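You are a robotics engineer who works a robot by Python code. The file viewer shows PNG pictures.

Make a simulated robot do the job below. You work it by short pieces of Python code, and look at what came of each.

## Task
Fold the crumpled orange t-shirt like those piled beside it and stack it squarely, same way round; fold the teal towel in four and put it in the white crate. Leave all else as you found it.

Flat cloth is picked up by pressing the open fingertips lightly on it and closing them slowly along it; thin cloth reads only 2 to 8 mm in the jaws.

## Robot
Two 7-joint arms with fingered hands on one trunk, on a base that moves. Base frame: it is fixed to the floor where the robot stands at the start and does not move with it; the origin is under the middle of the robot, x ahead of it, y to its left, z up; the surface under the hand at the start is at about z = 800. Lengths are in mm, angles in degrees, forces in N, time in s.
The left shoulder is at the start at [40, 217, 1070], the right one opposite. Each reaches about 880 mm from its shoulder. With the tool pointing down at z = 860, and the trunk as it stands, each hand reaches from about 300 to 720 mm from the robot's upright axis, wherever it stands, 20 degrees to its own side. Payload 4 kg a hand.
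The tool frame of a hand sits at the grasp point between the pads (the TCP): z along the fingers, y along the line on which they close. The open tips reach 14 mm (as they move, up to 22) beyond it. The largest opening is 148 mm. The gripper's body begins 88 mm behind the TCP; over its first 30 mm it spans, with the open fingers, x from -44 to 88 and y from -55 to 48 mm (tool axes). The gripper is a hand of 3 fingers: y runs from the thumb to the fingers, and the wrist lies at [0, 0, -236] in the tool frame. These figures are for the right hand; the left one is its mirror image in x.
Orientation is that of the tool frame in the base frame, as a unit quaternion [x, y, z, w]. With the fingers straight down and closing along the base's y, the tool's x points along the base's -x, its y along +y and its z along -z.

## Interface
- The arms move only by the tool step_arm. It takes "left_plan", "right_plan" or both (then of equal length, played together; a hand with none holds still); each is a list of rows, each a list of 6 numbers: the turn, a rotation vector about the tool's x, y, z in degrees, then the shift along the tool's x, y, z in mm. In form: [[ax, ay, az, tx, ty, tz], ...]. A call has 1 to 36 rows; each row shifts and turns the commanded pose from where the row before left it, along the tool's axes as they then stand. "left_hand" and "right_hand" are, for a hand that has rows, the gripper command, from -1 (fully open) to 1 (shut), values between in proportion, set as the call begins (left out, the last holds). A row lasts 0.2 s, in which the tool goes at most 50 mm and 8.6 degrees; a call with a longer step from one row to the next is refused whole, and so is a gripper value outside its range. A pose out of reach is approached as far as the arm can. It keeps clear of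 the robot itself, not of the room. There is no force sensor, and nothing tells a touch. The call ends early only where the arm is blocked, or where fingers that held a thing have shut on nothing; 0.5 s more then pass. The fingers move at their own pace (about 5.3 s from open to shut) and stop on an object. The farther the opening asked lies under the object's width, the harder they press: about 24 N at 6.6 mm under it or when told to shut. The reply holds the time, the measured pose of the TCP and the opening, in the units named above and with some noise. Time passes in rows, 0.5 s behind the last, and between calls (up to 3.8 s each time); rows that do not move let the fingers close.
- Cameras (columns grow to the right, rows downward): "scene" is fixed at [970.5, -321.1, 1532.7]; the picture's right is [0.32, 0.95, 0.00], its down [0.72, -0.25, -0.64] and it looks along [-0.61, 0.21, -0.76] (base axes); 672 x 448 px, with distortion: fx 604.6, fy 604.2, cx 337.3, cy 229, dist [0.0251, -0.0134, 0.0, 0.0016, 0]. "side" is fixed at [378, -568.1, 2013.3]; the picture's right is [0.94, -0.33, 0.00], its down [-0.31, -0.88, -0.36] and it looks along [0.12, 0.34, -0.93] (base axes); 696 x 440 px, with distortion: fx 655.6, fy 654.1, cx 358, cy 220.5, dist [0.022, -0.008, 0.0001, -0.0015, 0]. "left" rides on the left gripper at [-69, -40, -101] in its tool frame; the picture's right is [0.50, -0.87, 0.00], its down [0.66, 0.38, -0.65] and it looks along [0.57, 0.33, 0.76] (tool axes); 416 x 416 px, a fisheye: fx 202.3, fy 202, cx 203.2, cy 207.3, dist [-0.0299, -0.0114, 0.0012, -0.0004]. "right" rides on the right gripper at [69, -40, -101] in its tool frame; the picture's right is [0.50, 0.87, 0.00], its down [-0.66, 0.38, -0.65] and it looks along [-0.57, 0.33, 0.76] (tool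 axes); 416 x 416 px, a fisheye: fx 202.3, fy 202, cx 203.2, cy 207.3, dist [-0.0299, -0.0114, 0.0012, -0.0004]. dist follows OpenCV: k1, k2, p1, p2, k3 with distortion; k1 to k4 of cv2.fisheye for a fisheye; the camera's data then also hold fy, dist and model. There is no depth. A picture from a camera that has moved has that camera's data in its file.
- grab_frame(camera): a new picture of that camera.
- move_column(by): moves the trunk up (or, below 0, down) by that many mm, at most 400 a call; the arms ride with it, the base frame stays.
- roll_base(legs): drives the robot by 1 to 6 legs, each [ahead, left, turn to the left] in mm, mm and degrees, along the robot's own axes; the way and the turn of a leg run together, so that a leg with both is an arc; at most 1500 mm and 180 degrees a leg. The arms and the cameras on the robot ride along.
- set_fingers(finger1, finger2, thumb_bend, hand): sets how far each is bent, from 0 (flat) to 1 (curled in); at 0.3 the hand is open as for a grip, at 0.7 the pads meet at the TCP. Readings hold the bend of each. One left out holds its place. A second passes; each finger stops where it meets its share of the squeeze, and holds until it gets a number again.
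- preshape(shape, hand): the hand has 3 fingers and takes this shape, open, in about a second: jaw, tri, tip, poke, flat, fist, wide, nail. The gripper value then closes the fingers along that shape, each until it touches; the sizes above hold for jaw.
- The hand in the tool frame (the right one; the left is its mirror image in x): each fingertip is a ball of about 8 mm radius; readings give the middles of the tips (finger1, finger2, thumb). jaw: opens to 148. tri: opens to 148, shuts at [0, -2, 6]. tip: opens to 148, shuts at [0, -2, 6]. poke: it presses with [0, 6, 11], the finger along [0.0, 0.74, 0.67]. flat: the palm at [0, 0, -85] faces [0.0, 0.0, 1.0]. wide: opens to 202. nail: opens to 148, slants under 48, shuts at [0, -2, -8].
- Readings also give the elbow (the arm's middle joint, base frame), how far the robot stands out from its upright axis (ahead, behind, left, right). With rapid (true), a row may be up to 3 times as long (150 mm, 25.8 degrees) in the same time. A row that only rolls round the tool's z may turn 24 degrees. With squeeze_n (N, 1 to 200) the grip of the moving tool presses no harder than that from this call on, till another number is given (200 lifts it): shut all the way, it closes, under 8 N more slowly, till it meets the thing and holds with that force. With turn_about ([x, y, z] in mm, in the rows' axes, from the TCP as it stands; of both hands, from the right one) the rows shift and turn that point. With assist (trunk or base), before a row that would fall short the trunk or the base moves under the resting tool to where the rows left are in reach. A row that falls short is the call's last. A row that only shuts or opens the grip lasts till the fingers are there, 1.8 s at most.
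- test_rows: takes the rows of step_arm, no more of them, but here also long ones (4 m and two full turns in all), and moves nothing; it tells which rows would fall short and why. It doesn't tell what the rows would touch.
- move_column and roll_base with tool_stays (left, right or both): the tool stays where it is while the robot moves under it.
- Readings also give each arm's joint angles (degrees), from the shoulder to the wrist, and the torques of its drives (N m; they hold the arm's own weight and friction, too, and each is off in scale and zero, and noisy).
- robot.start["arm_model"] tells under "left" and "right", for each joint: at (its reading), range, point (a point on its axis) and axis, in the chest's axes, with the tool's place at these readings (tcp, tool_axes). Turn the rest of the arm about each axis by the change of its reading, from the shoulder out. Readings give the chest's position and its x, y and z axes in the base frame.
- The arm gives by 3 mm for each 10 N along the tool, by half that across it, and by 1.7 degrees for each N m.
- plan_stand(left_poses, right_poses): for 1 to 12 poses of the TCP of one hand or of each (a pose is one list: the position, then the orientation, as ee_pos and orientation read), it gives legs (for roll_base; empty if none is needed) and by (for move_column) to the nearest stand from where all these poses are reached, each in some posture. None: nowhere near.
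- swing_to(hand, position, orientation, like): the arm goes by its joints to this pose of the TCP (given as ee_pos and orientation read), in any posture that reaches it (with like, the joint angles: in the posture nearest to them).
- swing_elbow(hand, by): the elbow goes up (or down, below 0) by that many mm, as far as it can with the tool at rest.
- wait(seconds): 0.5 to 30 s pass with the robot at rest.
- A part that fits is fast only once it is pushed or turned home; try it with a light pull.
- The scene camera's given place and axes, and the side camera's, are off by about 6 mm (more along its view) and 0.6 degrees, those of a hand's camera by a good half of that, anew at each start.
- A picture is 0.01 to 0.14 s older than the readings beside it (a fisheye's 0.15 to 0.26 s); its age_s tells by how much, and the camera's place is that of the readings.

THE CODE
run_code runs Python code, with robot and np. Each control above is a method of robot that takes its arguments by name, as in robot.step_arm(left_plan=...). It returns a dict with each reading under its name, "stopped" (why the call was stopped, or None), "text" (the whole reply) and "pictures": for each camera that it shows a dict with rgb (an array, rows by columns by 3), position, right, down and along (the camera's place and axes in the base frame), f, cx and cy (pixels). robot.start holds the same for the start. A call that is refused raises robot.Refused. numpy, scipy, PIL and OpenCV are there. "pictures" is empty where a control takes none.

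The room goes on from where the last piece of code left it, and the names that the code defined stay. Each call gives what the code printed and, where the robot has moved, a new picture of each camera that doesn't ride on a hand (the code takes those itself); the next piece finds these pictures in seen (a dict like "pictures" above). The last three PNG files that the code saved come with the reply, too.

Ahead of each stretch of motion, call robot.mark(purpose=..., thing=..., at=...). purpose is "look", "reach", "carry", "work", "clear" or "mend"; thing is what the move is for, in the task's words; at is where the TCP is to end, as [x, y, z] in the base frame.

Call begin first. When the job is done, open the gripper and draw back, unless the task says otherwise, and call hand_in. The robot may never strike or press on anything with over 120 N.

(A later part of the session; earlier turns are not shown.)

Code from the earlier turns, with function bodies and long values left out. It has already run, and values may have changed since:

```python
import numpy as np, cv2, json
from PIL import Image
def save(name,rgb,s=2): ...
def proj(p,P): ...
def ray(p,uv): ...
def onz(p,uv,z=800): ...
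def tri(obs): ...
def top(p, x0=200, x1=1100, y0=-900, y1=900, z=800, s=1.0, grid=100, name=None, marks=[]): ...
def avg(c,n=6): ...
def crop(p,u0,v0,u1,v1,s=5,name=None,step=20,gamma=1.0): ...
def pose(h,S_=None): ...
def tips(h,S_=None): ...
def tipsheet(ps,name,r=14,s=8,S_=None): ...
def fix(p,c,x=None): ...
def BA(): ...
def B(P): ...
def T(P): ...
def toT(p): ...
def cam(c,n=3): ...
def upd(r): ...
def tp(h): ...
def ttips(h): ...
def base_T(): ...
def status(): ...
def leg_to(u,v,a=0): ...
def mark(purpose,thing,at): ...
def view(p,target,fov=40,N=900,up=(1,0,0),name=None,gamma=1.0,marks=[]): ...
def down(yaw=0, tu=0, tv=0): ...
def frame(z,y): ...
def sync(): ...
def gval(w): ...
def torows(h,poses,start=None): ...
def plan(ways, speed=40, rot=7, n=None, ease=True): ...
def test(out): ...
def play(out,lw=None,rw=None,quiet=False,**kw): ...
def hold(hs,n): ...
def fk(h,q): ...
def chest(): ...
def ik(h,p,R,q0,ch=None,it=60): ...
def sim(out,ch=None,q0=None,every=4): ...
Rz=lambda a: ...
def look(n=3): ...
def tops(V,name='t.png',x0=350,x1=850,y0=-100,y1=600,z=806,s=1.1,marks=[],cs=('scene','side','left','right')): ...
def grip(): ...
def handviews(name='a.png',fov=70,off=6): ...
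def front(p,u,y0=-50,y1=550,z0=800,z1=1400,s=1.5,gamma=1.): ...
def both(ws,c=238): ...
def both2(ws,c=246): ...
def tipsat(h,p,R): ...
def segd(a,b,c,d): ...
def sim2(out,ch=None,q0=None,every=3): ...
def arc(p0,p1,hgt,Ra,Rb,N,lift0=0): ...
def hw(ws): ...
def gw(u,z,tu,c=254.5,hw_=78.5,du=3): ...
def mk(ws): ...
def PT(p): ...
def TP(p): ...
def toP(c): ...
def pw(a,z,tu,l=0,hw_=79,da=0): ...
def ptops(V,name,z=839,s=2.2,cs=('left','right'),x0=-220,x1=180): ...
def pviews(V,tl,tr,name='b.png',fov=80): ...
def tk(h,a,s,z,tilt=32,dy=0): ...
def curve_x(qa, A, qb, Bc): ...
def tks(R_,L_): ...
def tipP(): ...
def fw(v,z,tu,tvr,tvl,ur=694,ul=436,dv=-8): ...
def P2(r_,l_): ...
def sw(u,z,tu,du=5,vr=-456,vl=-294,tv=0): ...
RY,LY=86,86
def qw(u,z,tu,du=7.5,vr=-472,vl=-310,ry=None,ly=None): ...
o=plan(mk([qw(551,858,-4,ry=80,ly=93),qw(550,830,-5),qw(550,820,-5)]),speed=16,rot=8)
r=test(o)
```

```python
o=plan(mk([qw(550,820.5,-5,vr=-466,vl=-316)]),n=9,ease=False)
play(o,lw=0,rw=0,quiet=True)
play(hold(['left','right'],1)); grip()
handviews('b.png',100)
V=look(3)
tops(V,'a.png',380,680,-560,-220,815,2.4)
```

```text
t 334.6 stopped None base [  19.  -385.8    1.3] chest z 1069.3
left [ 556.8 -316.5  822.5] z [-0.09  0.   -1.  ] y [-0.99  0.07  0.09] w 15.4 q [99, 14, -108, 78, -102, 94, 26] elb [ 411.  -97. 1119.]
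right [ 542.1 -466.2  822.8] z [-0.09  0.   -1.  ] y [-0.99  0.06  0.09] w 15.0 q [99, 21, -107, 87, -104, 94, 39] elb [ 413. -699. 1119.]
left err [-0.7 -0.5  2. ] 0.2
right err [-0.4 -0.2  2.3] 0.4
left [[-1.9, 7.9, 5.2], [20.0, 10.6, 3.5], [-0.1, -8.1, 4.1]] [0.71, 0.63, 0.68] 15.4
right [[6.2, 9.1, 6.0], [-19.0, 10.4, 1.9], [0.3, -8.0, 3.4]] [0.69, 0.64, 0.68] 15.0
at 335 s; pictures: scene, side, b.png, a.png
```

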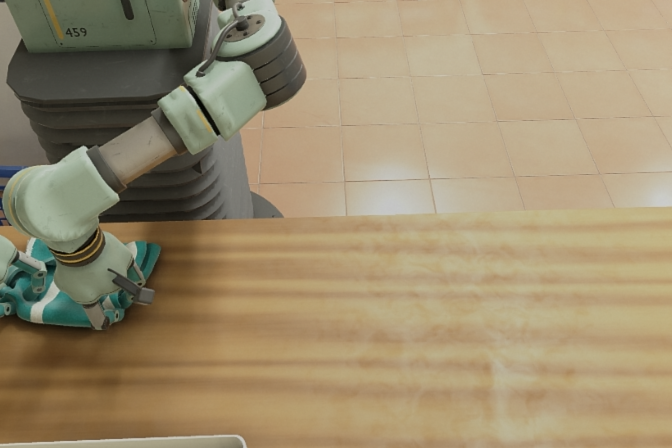

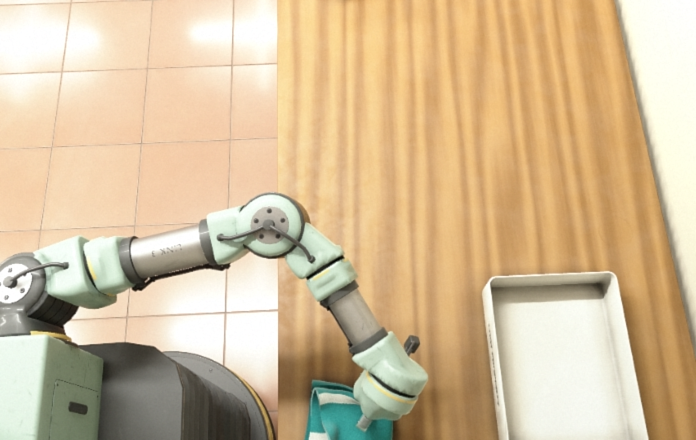

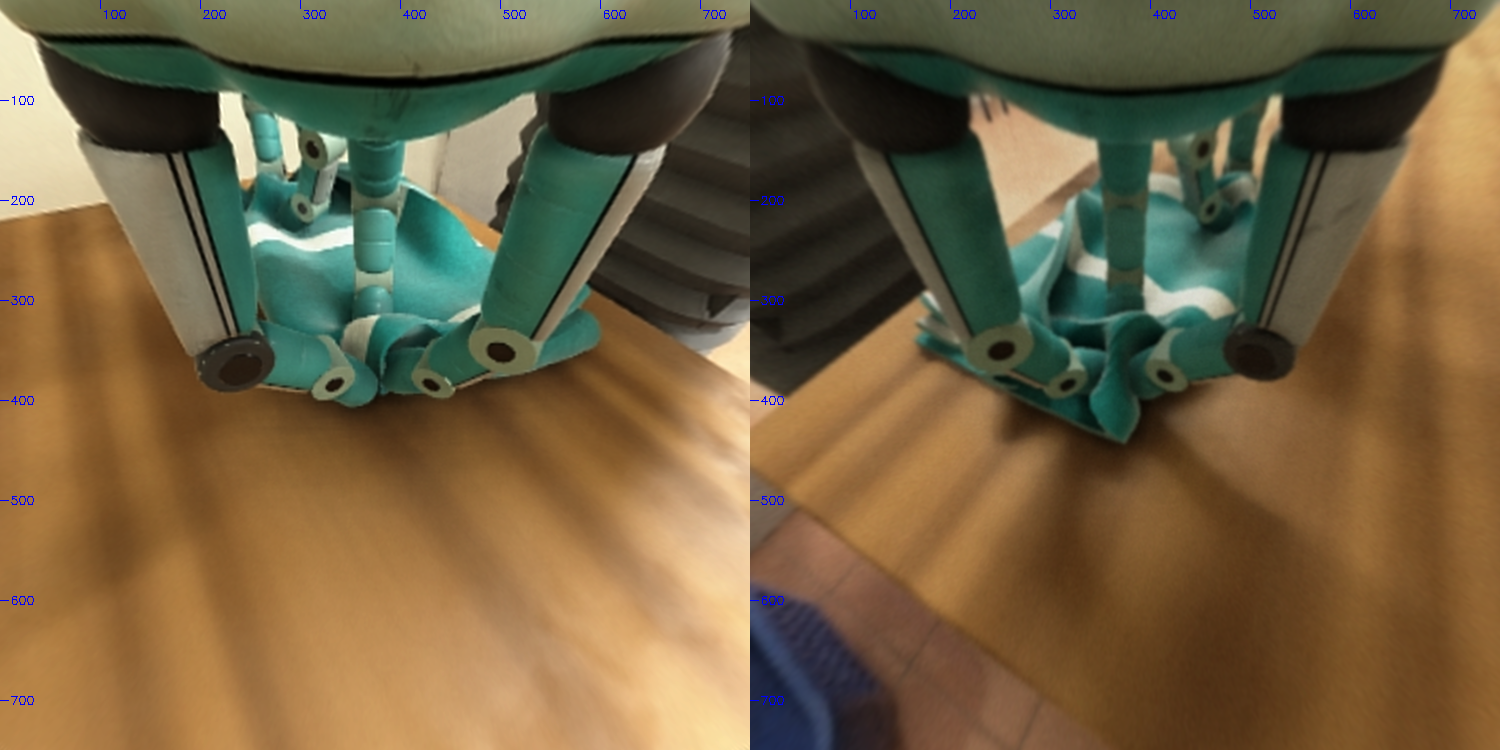

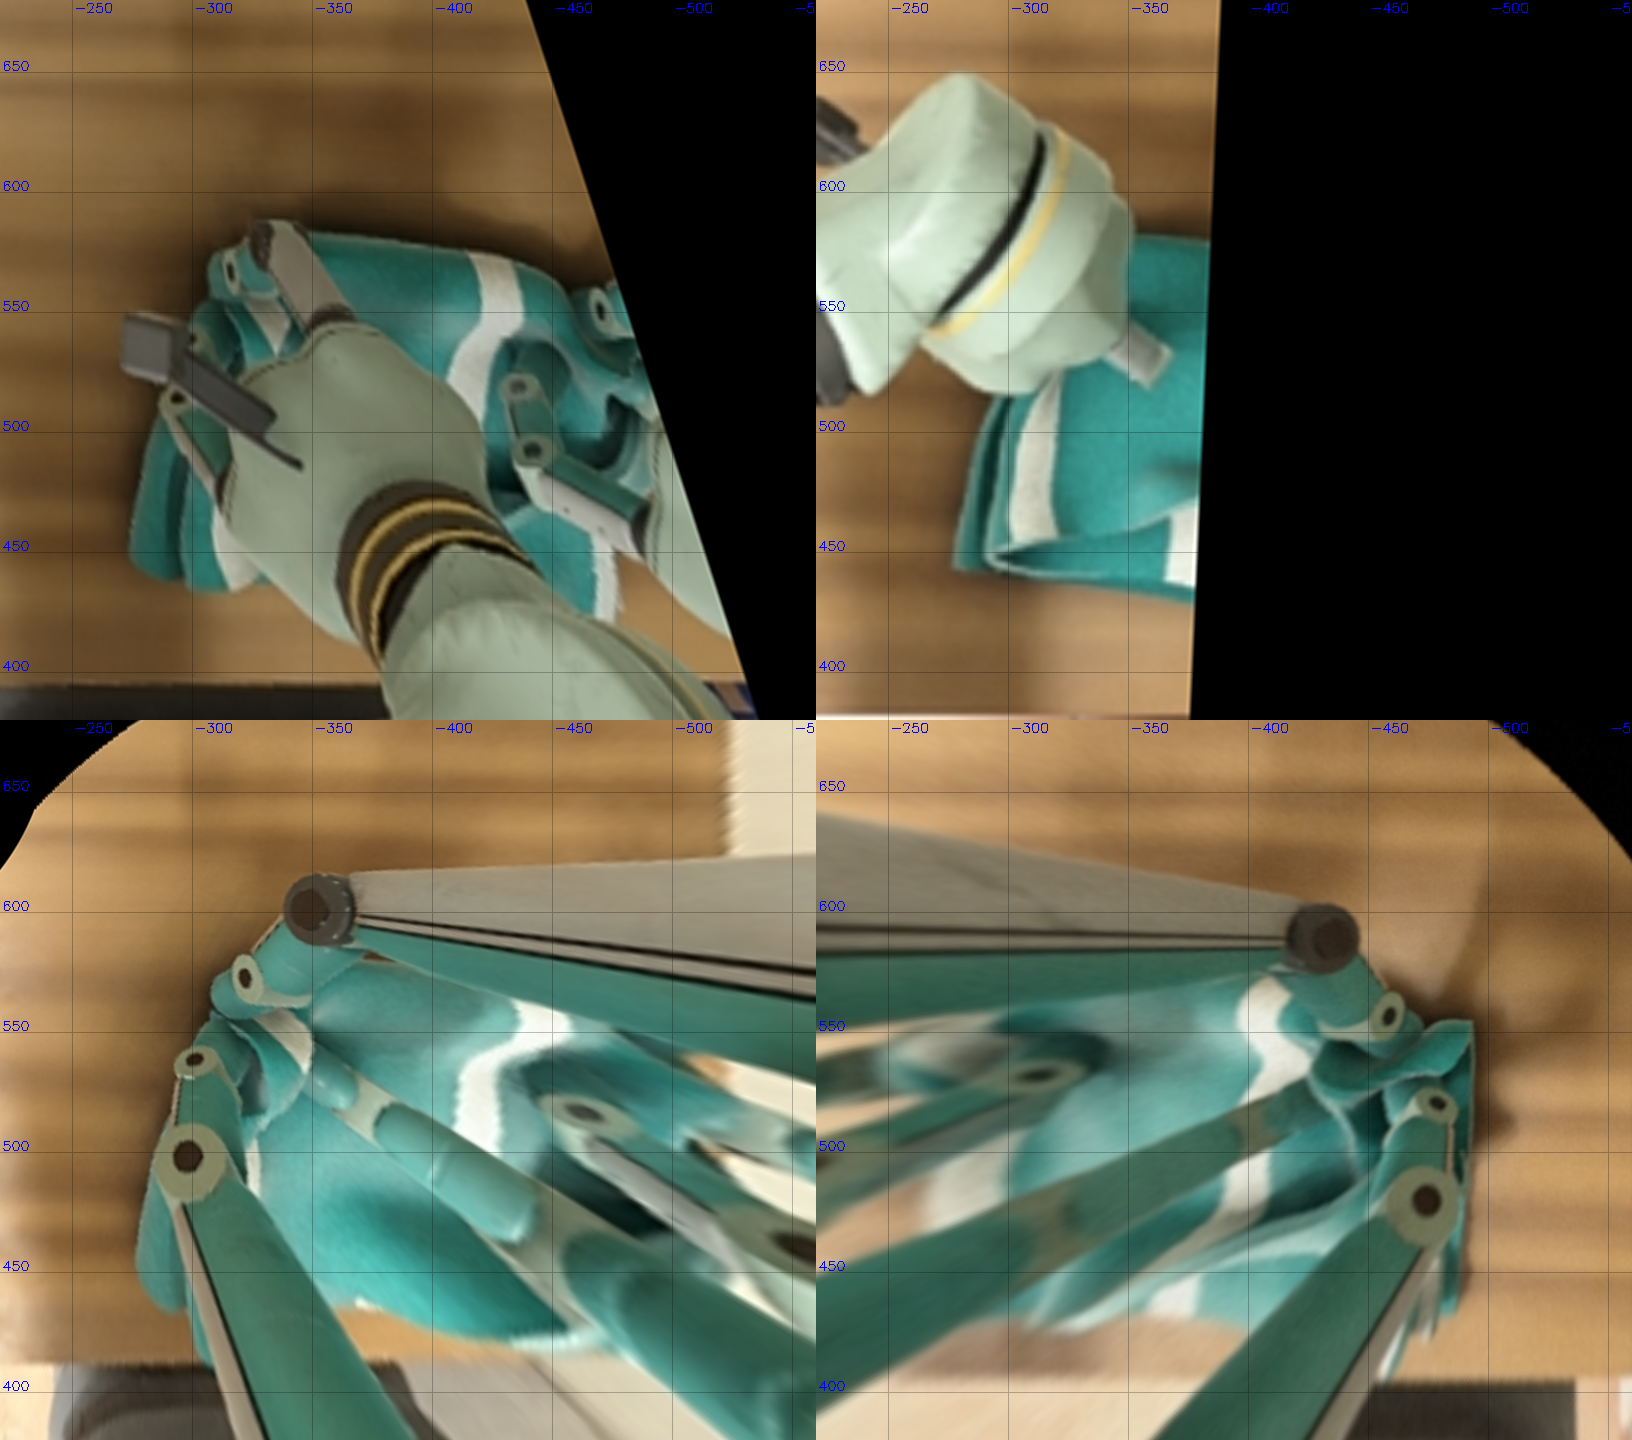

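```python
mark('carry','teal towel',[925,-263,850])
o=plan(mk([qw(548,860,-2,vr=-466,vl=-316),qw(548,940,10,5,-465,-315,88,88),qw(600,1045,26,2,-463,-313,90,90)]),speed=26,rot=6)
r=test(o); sim2(o)
if 'every row is in reach' in r['text']:
    play(o); grip()
    V=look(3)
    a=view(V['left'],[590,-388,980],fov=90,N=800,up=(0,0,1),gamma=1.0)['im']; b=view(V['right'],[590,-388,980],fov=90,N=800,up=(0,0,1),gamma=0.9)['im']
    Image.fromarray(np.hstack([a,b])).save('b.png')
    crop(V['scene'],0,100,200,330,4,'a.png')
```

```text
11 rows: every row is in reach
left fingertips at the last pose, as now bent (base frame): [[479.0, -473.0, 1037.0], [469.0, -494.0, 1038.0], [492.0, -479.0, 1046.0]]
right fingertips at the last pose, as now bent (base frame): [[428.0, -622.0, 1036.0], [432.0, -597.0, 1039.0], [444.0, -620.0, 1045.0]]
2 d 151 2 2  l [105, 16, -107, 84, -103, 95, 31] e0 elb [400, -84, 1157] r [106, 23, -106, 92, -106, 96, 42] e0 elb [403, -708, 1156]
5 d 150 2 2  l [114, 19, -104, 93, -107, 94, 40] e0 elb [380, -67, 1205] r [114, 25, -104, 99, -109, 96, 46] e0 elb [384, -719, 1202]
8 d 150 2 2  l [119, 19, -103, 92, -111, 94, 41] e0 elb [364, -66, 1238] r [120, 24, -103, 97, -112, 96, 44] e0 elb [369, -716, 1236]
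10 d 150 2 2  l [121, 18, -103, 89, -112, 93, 40] e0 elb [359, -71, 1250] r [122, 23, -103, 93, -114, 95, 41] e0 elb [364, -710, 1248]
t 337.5 stopped None base [  18.9 -385.8    1.3] chest z 1069.2
left [ 601.6 -313.6 1045.4] z [ 0.44  0.   -0.9 ] y [-0.9   0.   -0.44] w 12.7 q [122, 19, -103, 90, -112, 94, 41] elb [ 356.  -69. 1252.]
right [ 597.5 -462.6 1045.6] z [ 0.44  0.   -0.9 ] y [-0.9   0.   -0.44] w 12.0 q [122, 24, -103, 94, -114, 96, 42] elb [ 362. -712. 1250.]
left err [-0.4 -0.6  0.4] 0.0
right err [-0.5  0.4  0.6] 0.2
left [[-1.9, 7.9, 5.2], [20.3, 9.3, 2.1], [-0.7, -9.0, 5.9]] [0.71, 0.64, 0.68] 12.7
right [[4.8, 8.3, 6.0], [-18.7, 8.9, 2.4], [-0.8, -8.5, 5.5]] [0.69, 0.65, 0.69] 12.0
at 338 s; pictures: scene, side, b.png, a.png
```

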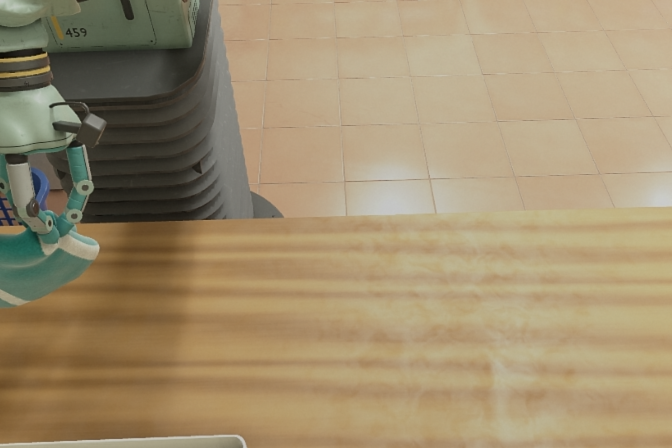

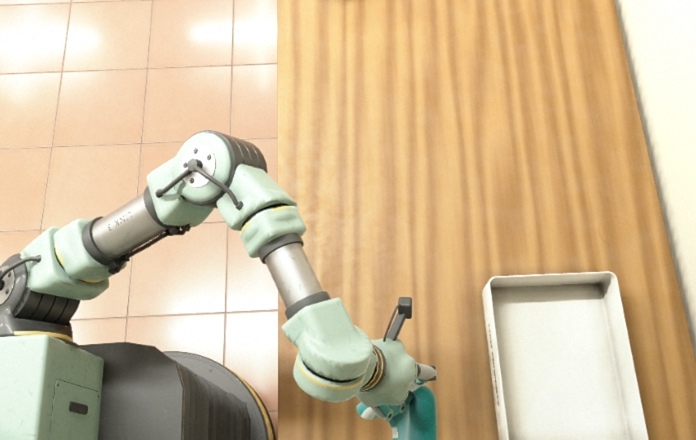

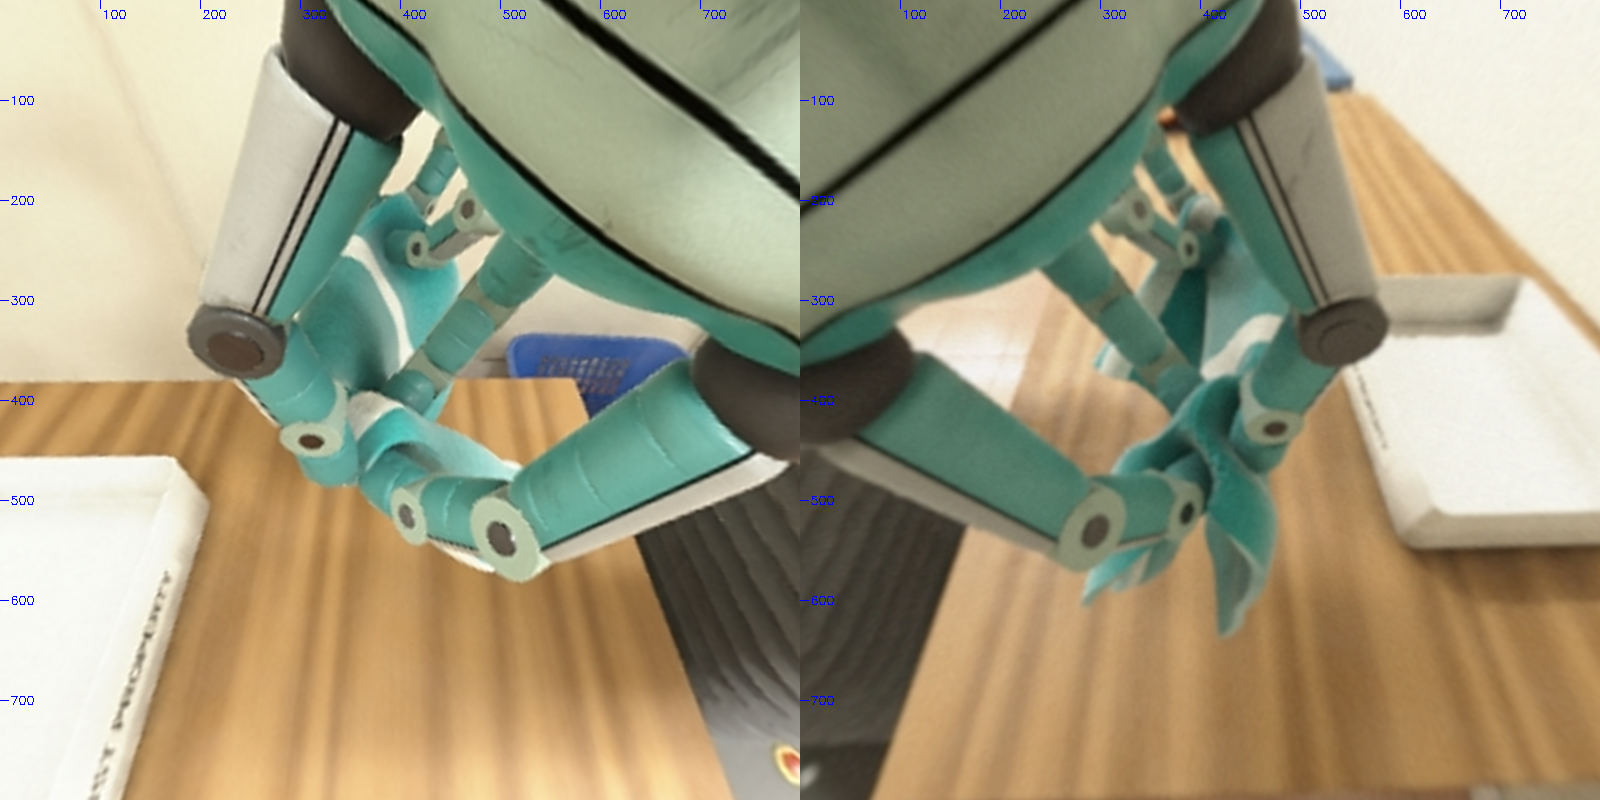

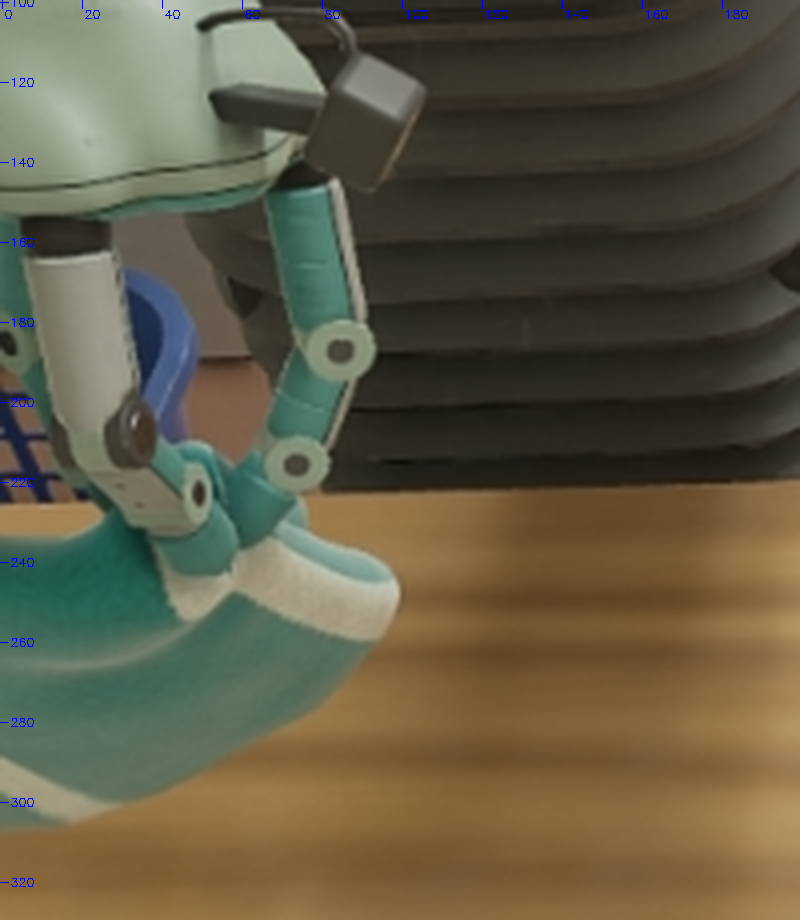

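```python
V=look(8)
qa=view(V['right'],[575,-470,975],fov=50,N=900,up=(0,0,1),gamma=0.9); qb=view(V['left'],[570,-330,985],fov=60,N=900,up=(0,0,1))
Image.fromarray(np.hstack([qb['im'],qa['im']])).save('b.png')
crop(V['side'],340,350,470,440,8,'a.png')
print(V['right']['position'],V['left']['position'])
```

```text
[ 586.78586871 -529.40146773 1154.72935547] [ 590.66038498 -249.47747966 1152.70325786]
at 338 s; pictures: b.png, a.png
```

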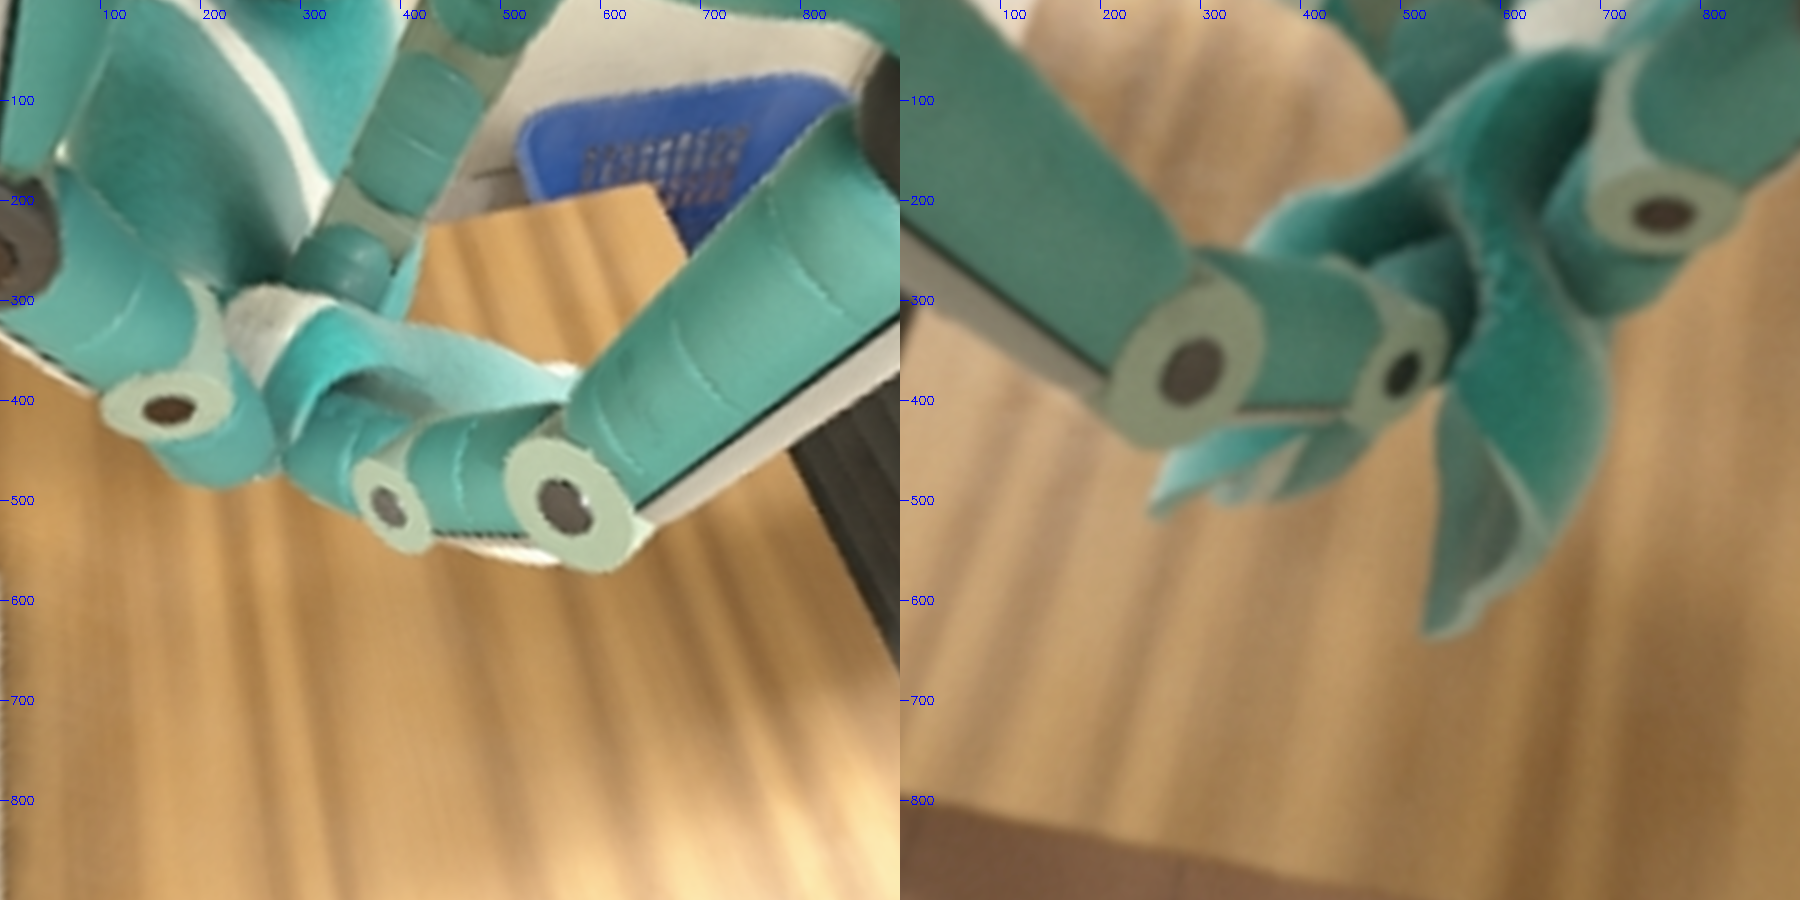

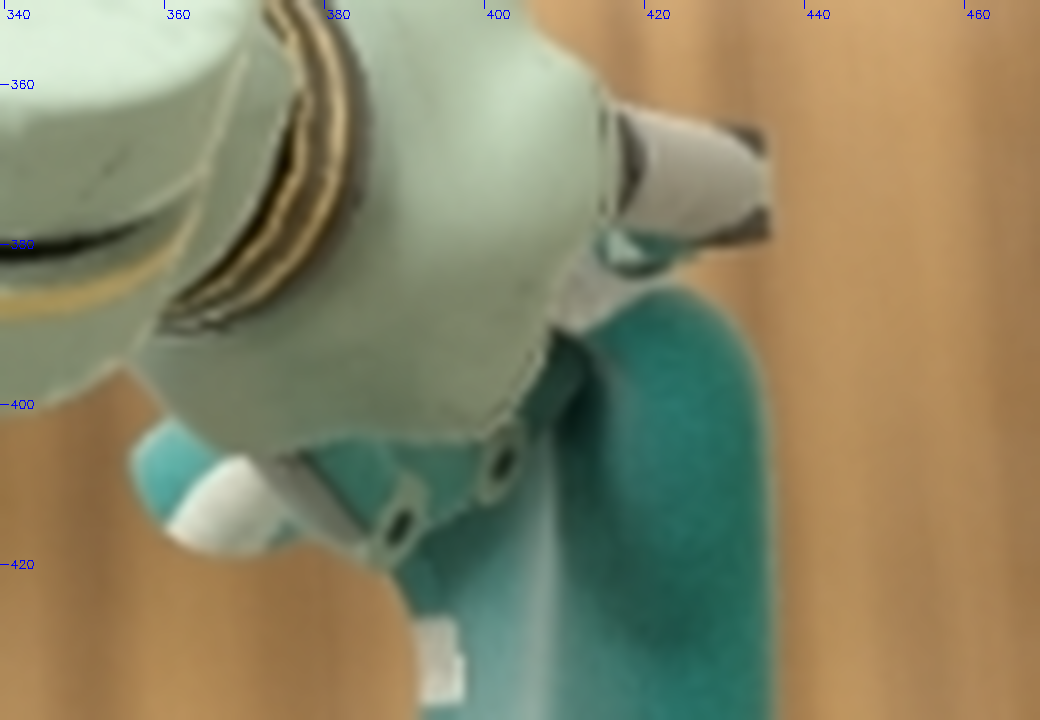

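```python
r=upd(robot.roll_base(legs=[leg_to(106,-262,0.5)])); print(r['stopped']); sync(); status()
def cw(u,z,tu,c=-263,hw_=74.5): return {'right':([u,c-hw_,z],down(90,tu,0)),'left':([u,c+hw_,z],down(90,tu,0))}
full=[cw(770,1040,30),cw(825,1015,33),cw(825,955,35),cw(850,925,39),cw(893,888,45),cw(935,845,50)]
o=plan(mk(full),speed=24,rot=6); r=test(o); sim2(o)
o=plan(mk(full[:2]),speed=26,rot=6); r=test(o)
if 'every row is in reach' in r['text']:
    play(o); grip()
    V=look(4)
    tops(V,'a.png',700,1050,-470,-60,880,1.9,cs=('left','right'))
    tops(V,'c.png',700,1050,-470,-60,806,1.9,cs=('left','right'))
```

```text
None
t 340.2 stopped None base [ 105.9 -267.5    0.4] chest z 1069.3
left [ 690.3 -202.5 1045.8] z [ 0.44 -0.   -0.9 ] y [-0.9   0.01 -0.44] w 12.4 q [122, 19, -103, 90, -112, 94, 41] elb [ 449.   46. 1252.]
right [ 684.1 -351.5 1045.8] z [ 0.44 -0.01 -0.9 ] y [-0.9   0.01 -0.44] w 12.0 q [122, 24, -103, 94, -114, 96, 42] elb [ 446. -596. 1250.]
17 rows: every row is in reach
left fingertips at the last pose, as now bent (base frame): [[838.0, -453.0, 836.0], [830.0, -473.0, 838.0], [848.0, -458.0, 849.0]]
right fingertips at the last pose, as now bent (base frame): [[792.0, -601.0, 834.0], [796.0, -579.0, 837.0], [804.0, -600.0, 848.0]]
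2 d 149 1 1  l [119, 17, -104, 79, -114, 90, 35] e0 elb [463, 34, 1236] r [118, 19, -104, 81, -115, 92, 36] e0 elb [465, -566, 1233]
5 d 149 2 2  l [113, 11, -105, 63, -114, 84, 28] e0 elb [483, 0, 1206] r [113, 13, -104, 64, -116, 85, 28] e0 elb [486, -529, 1204]
8 d 149 2 2  l [108, 13, -106, 67, -120, 77, 36] e0 elb [494, 9, 1172] r [107, 14, -105, 68, -122, 79, 36] e0 elb [496, -538, 1170]
11 d 149 2 2  l [100, 12, -107, 64, -128, 68, 43] e0 elb [505, 1, 1127] r [100, 13, -106, 65, -130, 69, 44] e0 elb [507, -530, 1125]
14 d 149 2 2  l [92, 6, -106, 49, -133, 56, 45] e0 elb [512, -31, 1074] r [92, 8, -105, 51, -135, 57, 45] e0 elb [515, -499, 1074]
16 d 149 2 2  l [87, 2, -104, 37, -133, 49, 43] e0 elb [511, -60, 1044] r [87, 4, -103, 39, -135, 50, 44] e0 elb [514, -472, 1044]
7 rows: every row is in reach
left fingertips at the last pose, as now bent (base frame): [[730.0, -419.0, 1007.0], [722.0, -440.0, 1009.0], [743.0, -425.0, 1016.0]]
right fingertips at the last pose, as now bent (base frame): [[684.0, -568.0, 1005.0], [689.0, -545.0, 1008.0], [699.0, -567.0, 1015.0]]
t 342.4 stopped None base [ 105.9 -267.6    0.4] chest z 1069.3
left [ 825.3 -188.6 1015.6] z [ 0.54 -0.01 -0.84] y [-0.84  0.   -0.54] w 12.2 q [112, 12, -105, 63, -116, 83, 28] elb [4.850e+02 1.000e+00 1.199e+03]
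right [ 825.4 -336.7 1015.4] z [ 0.54 -0.   -0.84] y [-0.84 -0.   -0.54] w 11.7 q [112, 13, -104, 64, -118, 84, 29] elb [ 489. -529. 1198.]
left err [ 0.3 -0.1  0.6] 0.4
right err [0.4 0.8 0.4] 0.2
left [[-1.9, 7.9, 5.2], [20.1, 7.9, 1.8], [-0.7, -9.0, 5.9]] [0.71, 0.64, 0.68] 12.2
right [[4.8, 8.3, 6.0], [-18.7, 8.9, 2.4], [-0.8, -8.5, 5.5]] [0.69, 0.65, 0.69] 11.7
at 343 s; pictures: scene, side, a.png, c.png
```

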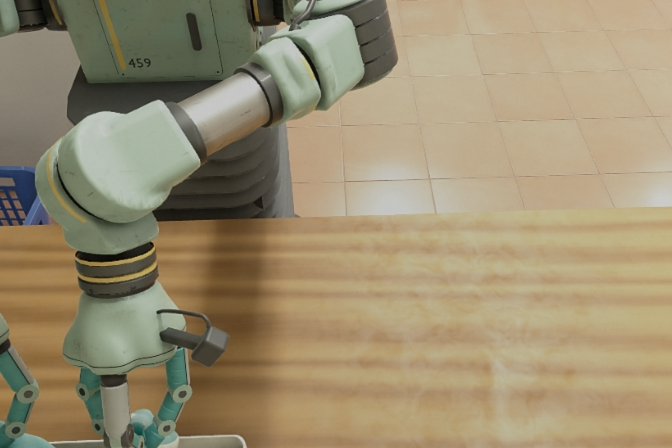

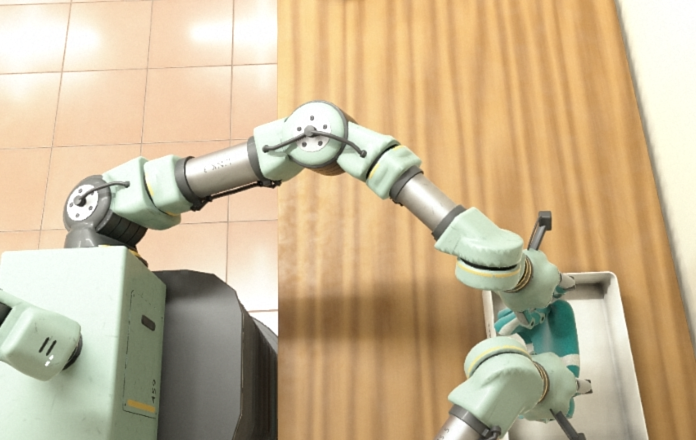

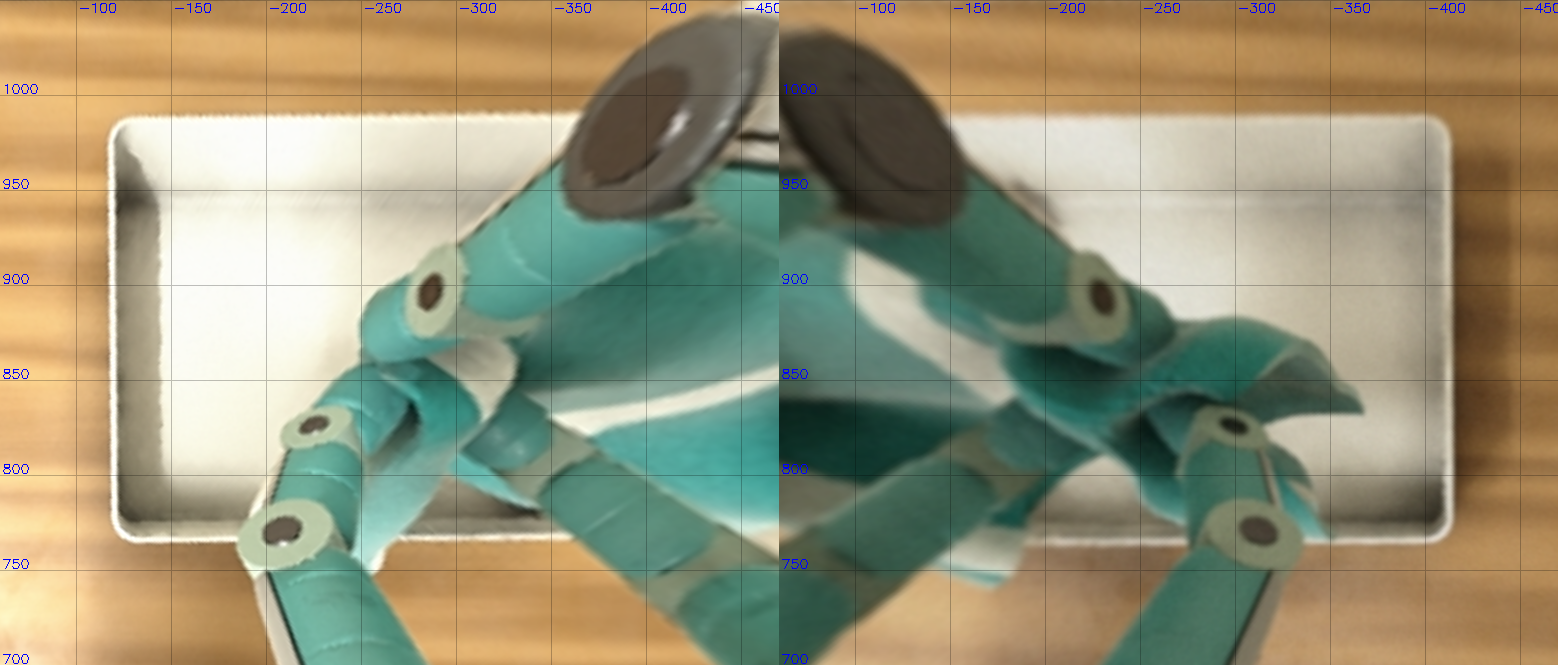

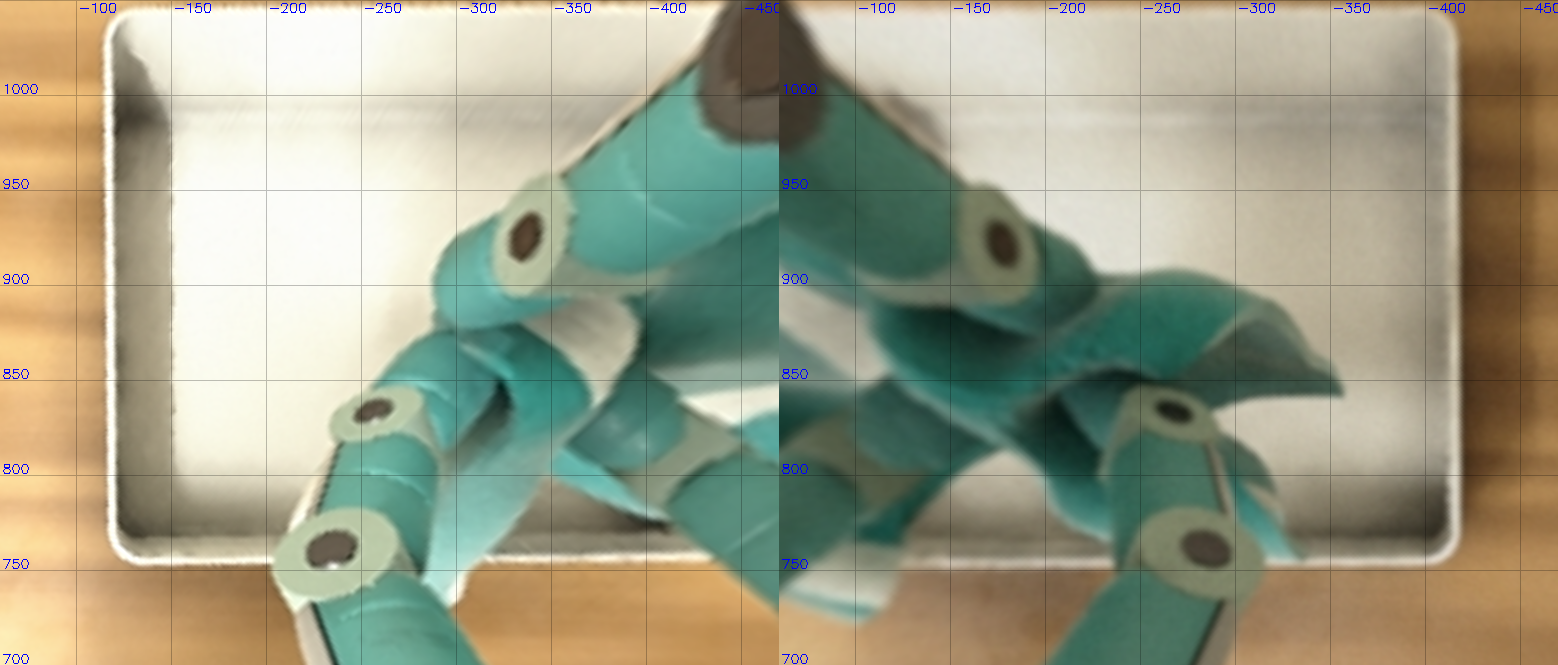

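```python
status()
ws=[cw(840,985,37,-265.5),cw(848,952,40,-265.5),cw(876,918,44,-265.5),cw(906,884,47,-265.5),cw(928,852,50,-265.5)]
o=plan(mk(ws),speed=20,rot=6); r=test(o)
if 'every row is in reach' in r['text']:
    play(o); grip()
    V=look(4)
    tops(V,'a.png',720,1030,-450,-80,812,2.1,cs=('left','right'))
    a=view(V['left'],[880,-215,815],fov=95,N=800,up=(0,0,1),gamma=1.2)['im']; b=view(V['right'],[880,-315,815],fov=95,N=800,up=(0,0,1),gamma=1.0)['im']
    Image.fromarray(np.hstack([a,b])).save('b.png')
    crop(V['side'],460,250,660,440,5,'c.png')
```

```text
t 342.4 stopped None base [ 105.9 -267.6    0.4] chest z 1069.3
left [ 825.3 -188.6 1015.6] z [ 0.54 -0.01 -0.84] y [-0.84  0.   -0.54] w 12.2 q [112, 12, -105, 63, -116, 83, 28] elb [4.850e+02 1.000e+00 1.199e+03]
right [ 825.4 -336.7 1015.4] z [ 0.54 -0.   -0.84] y [-0.84 -0.   -0.54] w 11.7 q [112, 13, -104, 64, -118, 84, 29] elb [ 489. -529. 1198.]
11 rows: every row is in reach
left fingertips at the last pose, as now bent (base frame): [[831.0, -453.0, 843.0], [822.0, -474.0, 845.0], [841.0, -458.0, 856.0]]
right fingertips at the last pose, as now bent (base frame): [[785.0, -602.0, 841.0], [789.0, -579.0, 843.0], [796.0, -600.0, 855.0]]
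t 346.5 stopped None base [ 105.9 -267.6    0.4] chest z 1069.3
left [ 929.2 -190.8  851.8] z [ 0.76 -0.   -0.64] y [-0.64  0.   -0.76] w 11.7 q [89, 5, -105, 45, -137, 52, 48] elb [ 511.  -40. 1057.]
right [ 929.  -339.   851.3] z [ 0.76  0.   -0.65] y [-0.65 -0.01 -0.76] w 11.7 q [89, 7, -104, 47, -138, 53, 48] elb [ 515. -492. 1057.]
left err [ 1.2  0.2 -0.2] 0.3
right err [ 1.   1.  -0.7] 0.4
left [[-1.2, 6.8, 5.4], [20.1, 7.9, 1.8], [0.4, -9.5, 6.2]] [0.71, 0.64, 0.69] 11.7
right [[4.8, 8.3, 6.0], [-18.2, 8.3, 0.7], [-0.8, -8.5, 5.5]] [0.7, 0.65, 0.69] 11.7
at 346 s; pictures: scene, side, a.png, b.png, c.png
```

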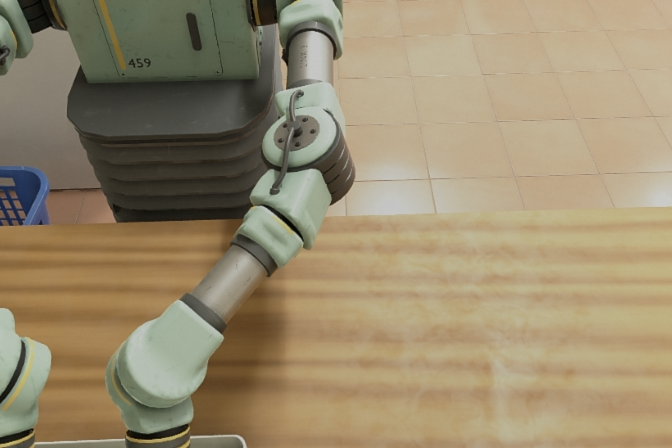

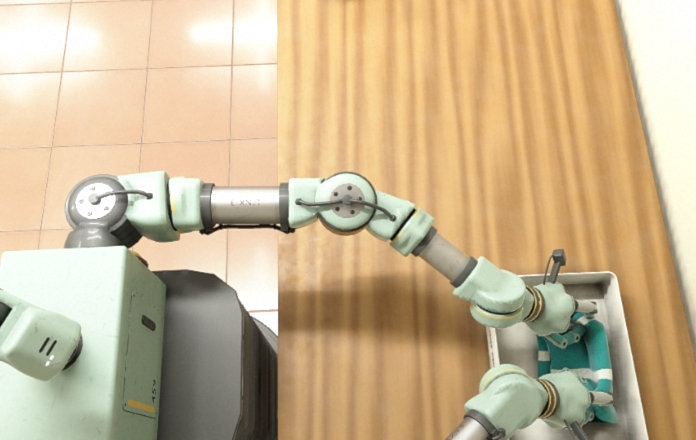

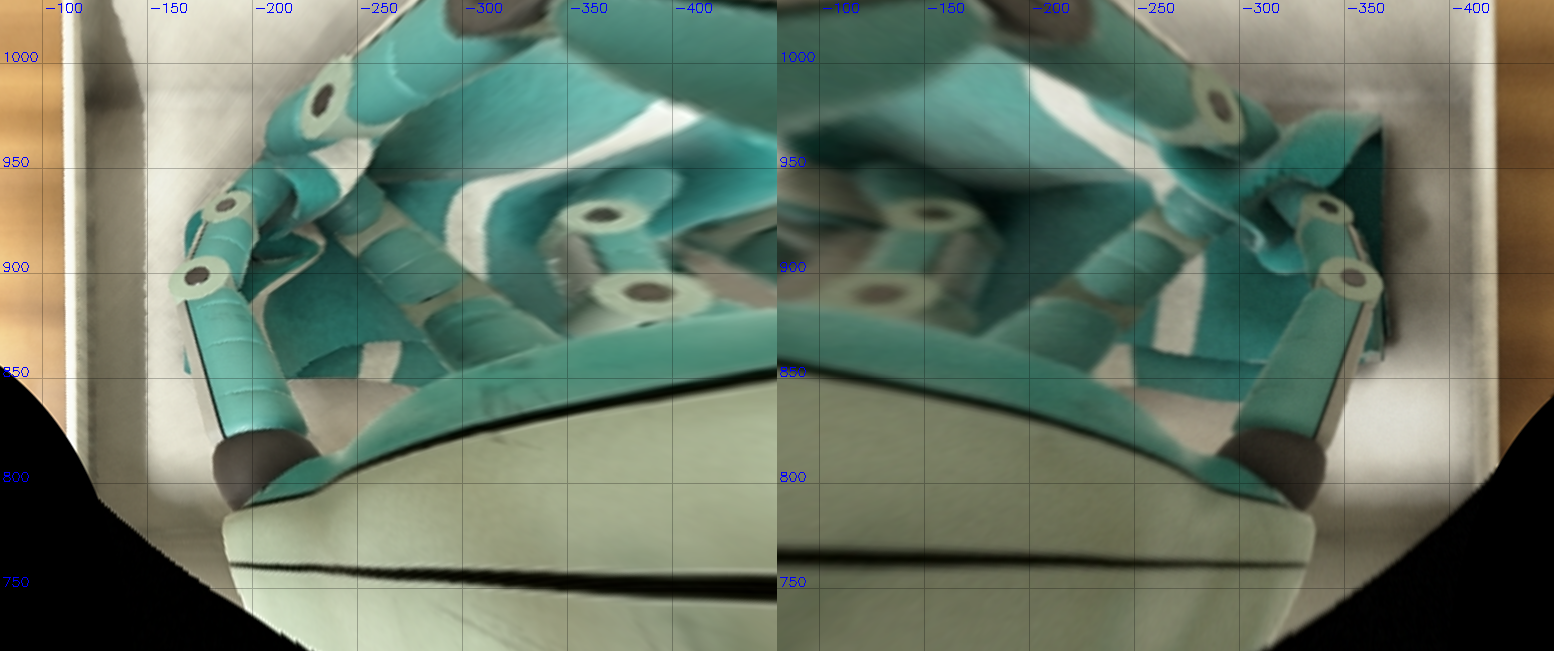

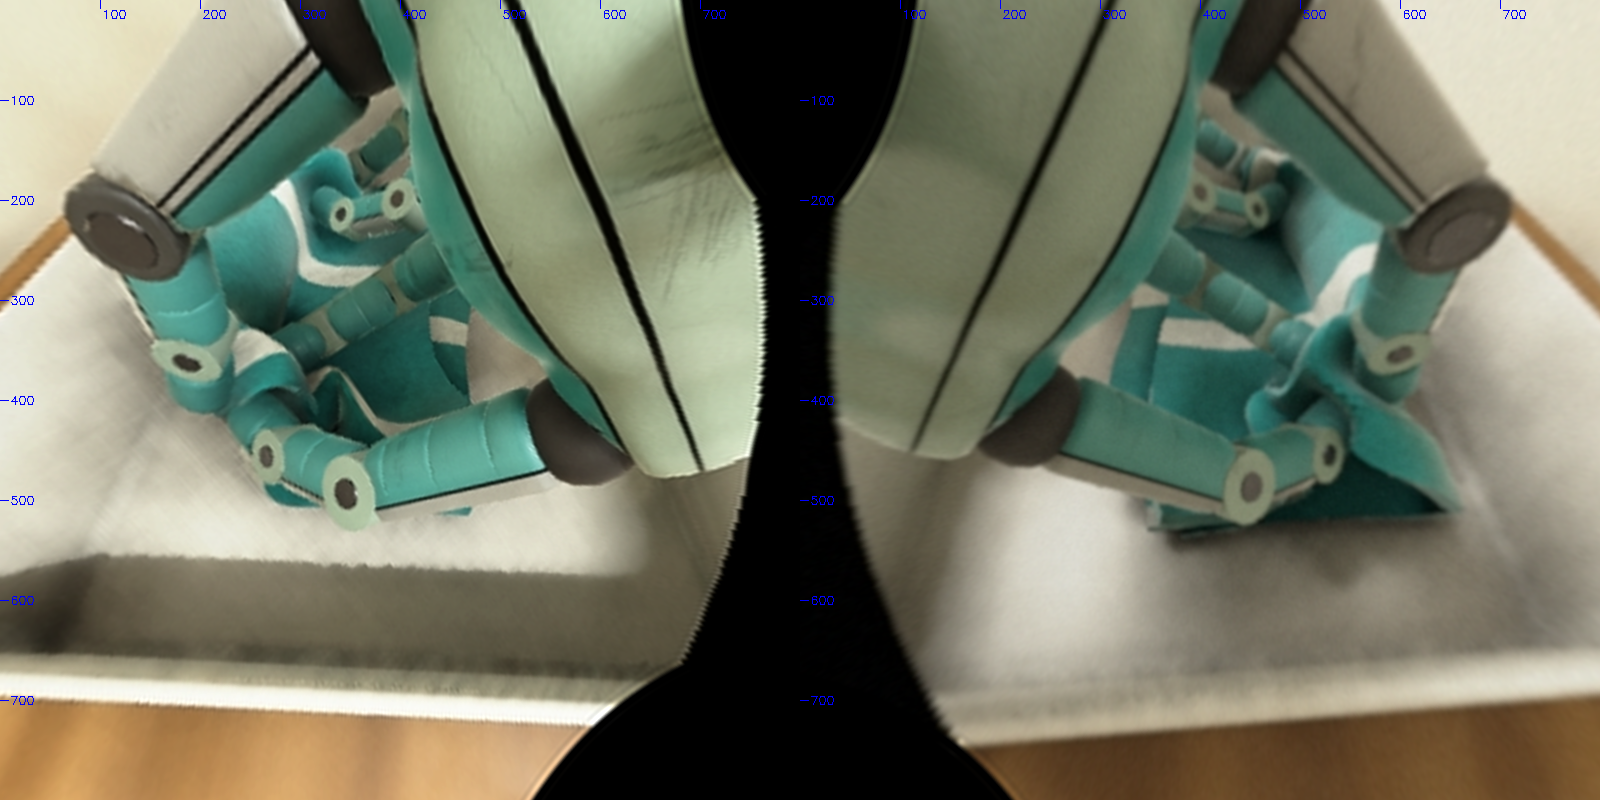

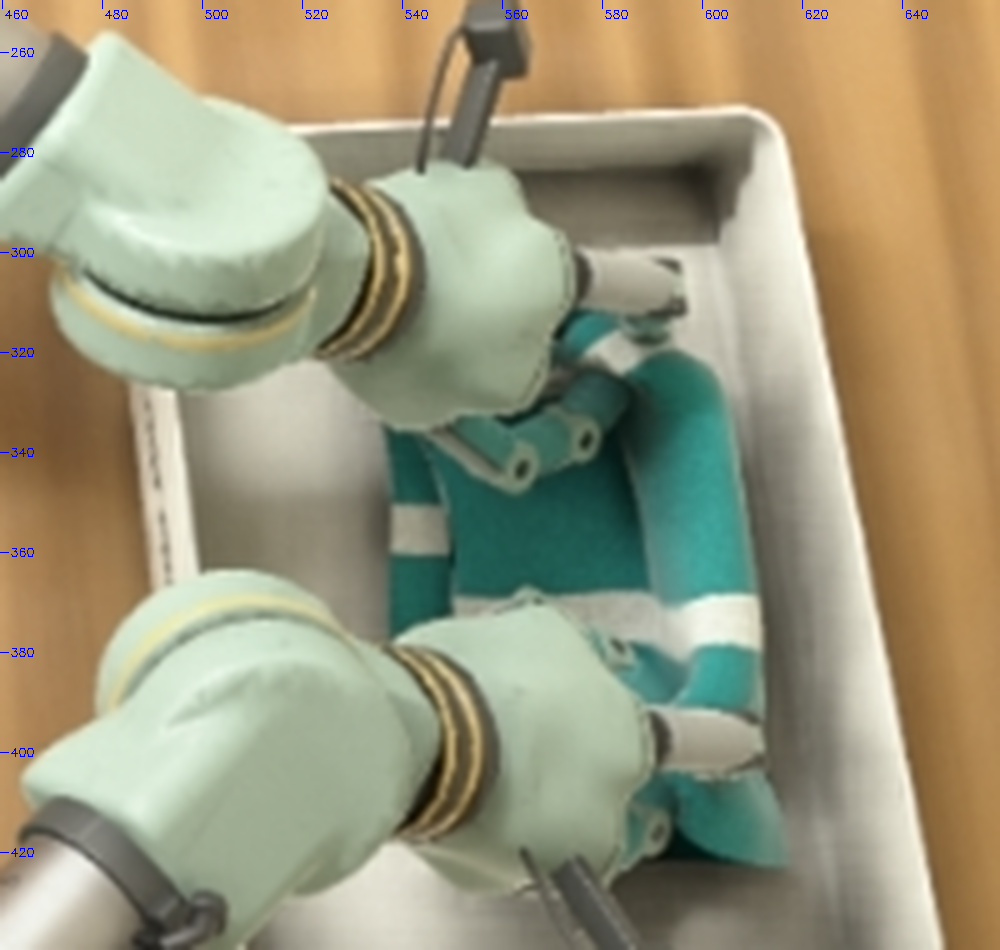

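```python
ws=[cw(924,838,46,-265.5),cw(910,835,42,-265.5),cw(893,835,38,-265.5)]
o=plan(mk(ws),speed=10,rot=4); r=test(o)
if 'every row is in reach' in r['text']:
    play(o); grip()
    V=look(4)
    tops(V,'a.png',720,1030,-450,-80,812,2.1,cs=('left','right'))
    top(V['side'],720,1050,-400,-80,z=812,s=3,grid=50,name='c.png')
    a=view(V['left'],[870,-215,815],fov=95,N=800,up=(0,0,1),gamma=1.2)['im']; b=view(V['right'],[870,-315,815],fov=95,N=800,up=(0,0,1),gamma=1.0)['im']
    Image.fromarray(np.hstack([a,b])).save('b.png')
```

```text
6 rows: every row is in reach
left fingertips at the last pose, as now bent (base frame): [[796.0, -444.0, 827.0], [787.0, -463.0, 829.0], [809.0, -449.0, 837.0]]
right fingertips at the last pose, as now bent (base frame): [[750.0, -591.0, 824.0], [753.0, -568.0, 828.0], [763.0, -590.0, 835.0]]
t 348.1 stopped None base [ 105.9 -267.6    0.4] chest z 1069.3
left [ 894.  -191.1  836.8] z [ 0.62 -0.   -0.78] y [-0.78  0.   -0.62] w 11.5 q [91, 6, -104, 46, -126, 61, 35] elb [ 512.  -38. 1067.]
right [ 894.7 -338.9  836.6] z [ 0.62  0.   -0.78] y [-0.78 -0.   -0.62] w 11.7 q [90, 7, -103, 48, -128, 62, 36] elb [ 514. -496. 1066.]
left err [ 1.  -0.1  1.8] 0.5
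right err [1.7 1.1 1.6] 0.4
left [[-1.2, 6.8, 5.4], [20.1, 7.9, 1.8], [0.4, -9.5, 6.2]] [0.71, 0.64, 0.69] 11.5
right [[4.8, 8.3, 6.0], [-18.2, 8.3, 0.7], [-0.8, -8.5, 5.5]] [0.7, 0.65, 0.69] 11.7
at 348 s; pictures: scene, side, a.png, c.png, b.png
```

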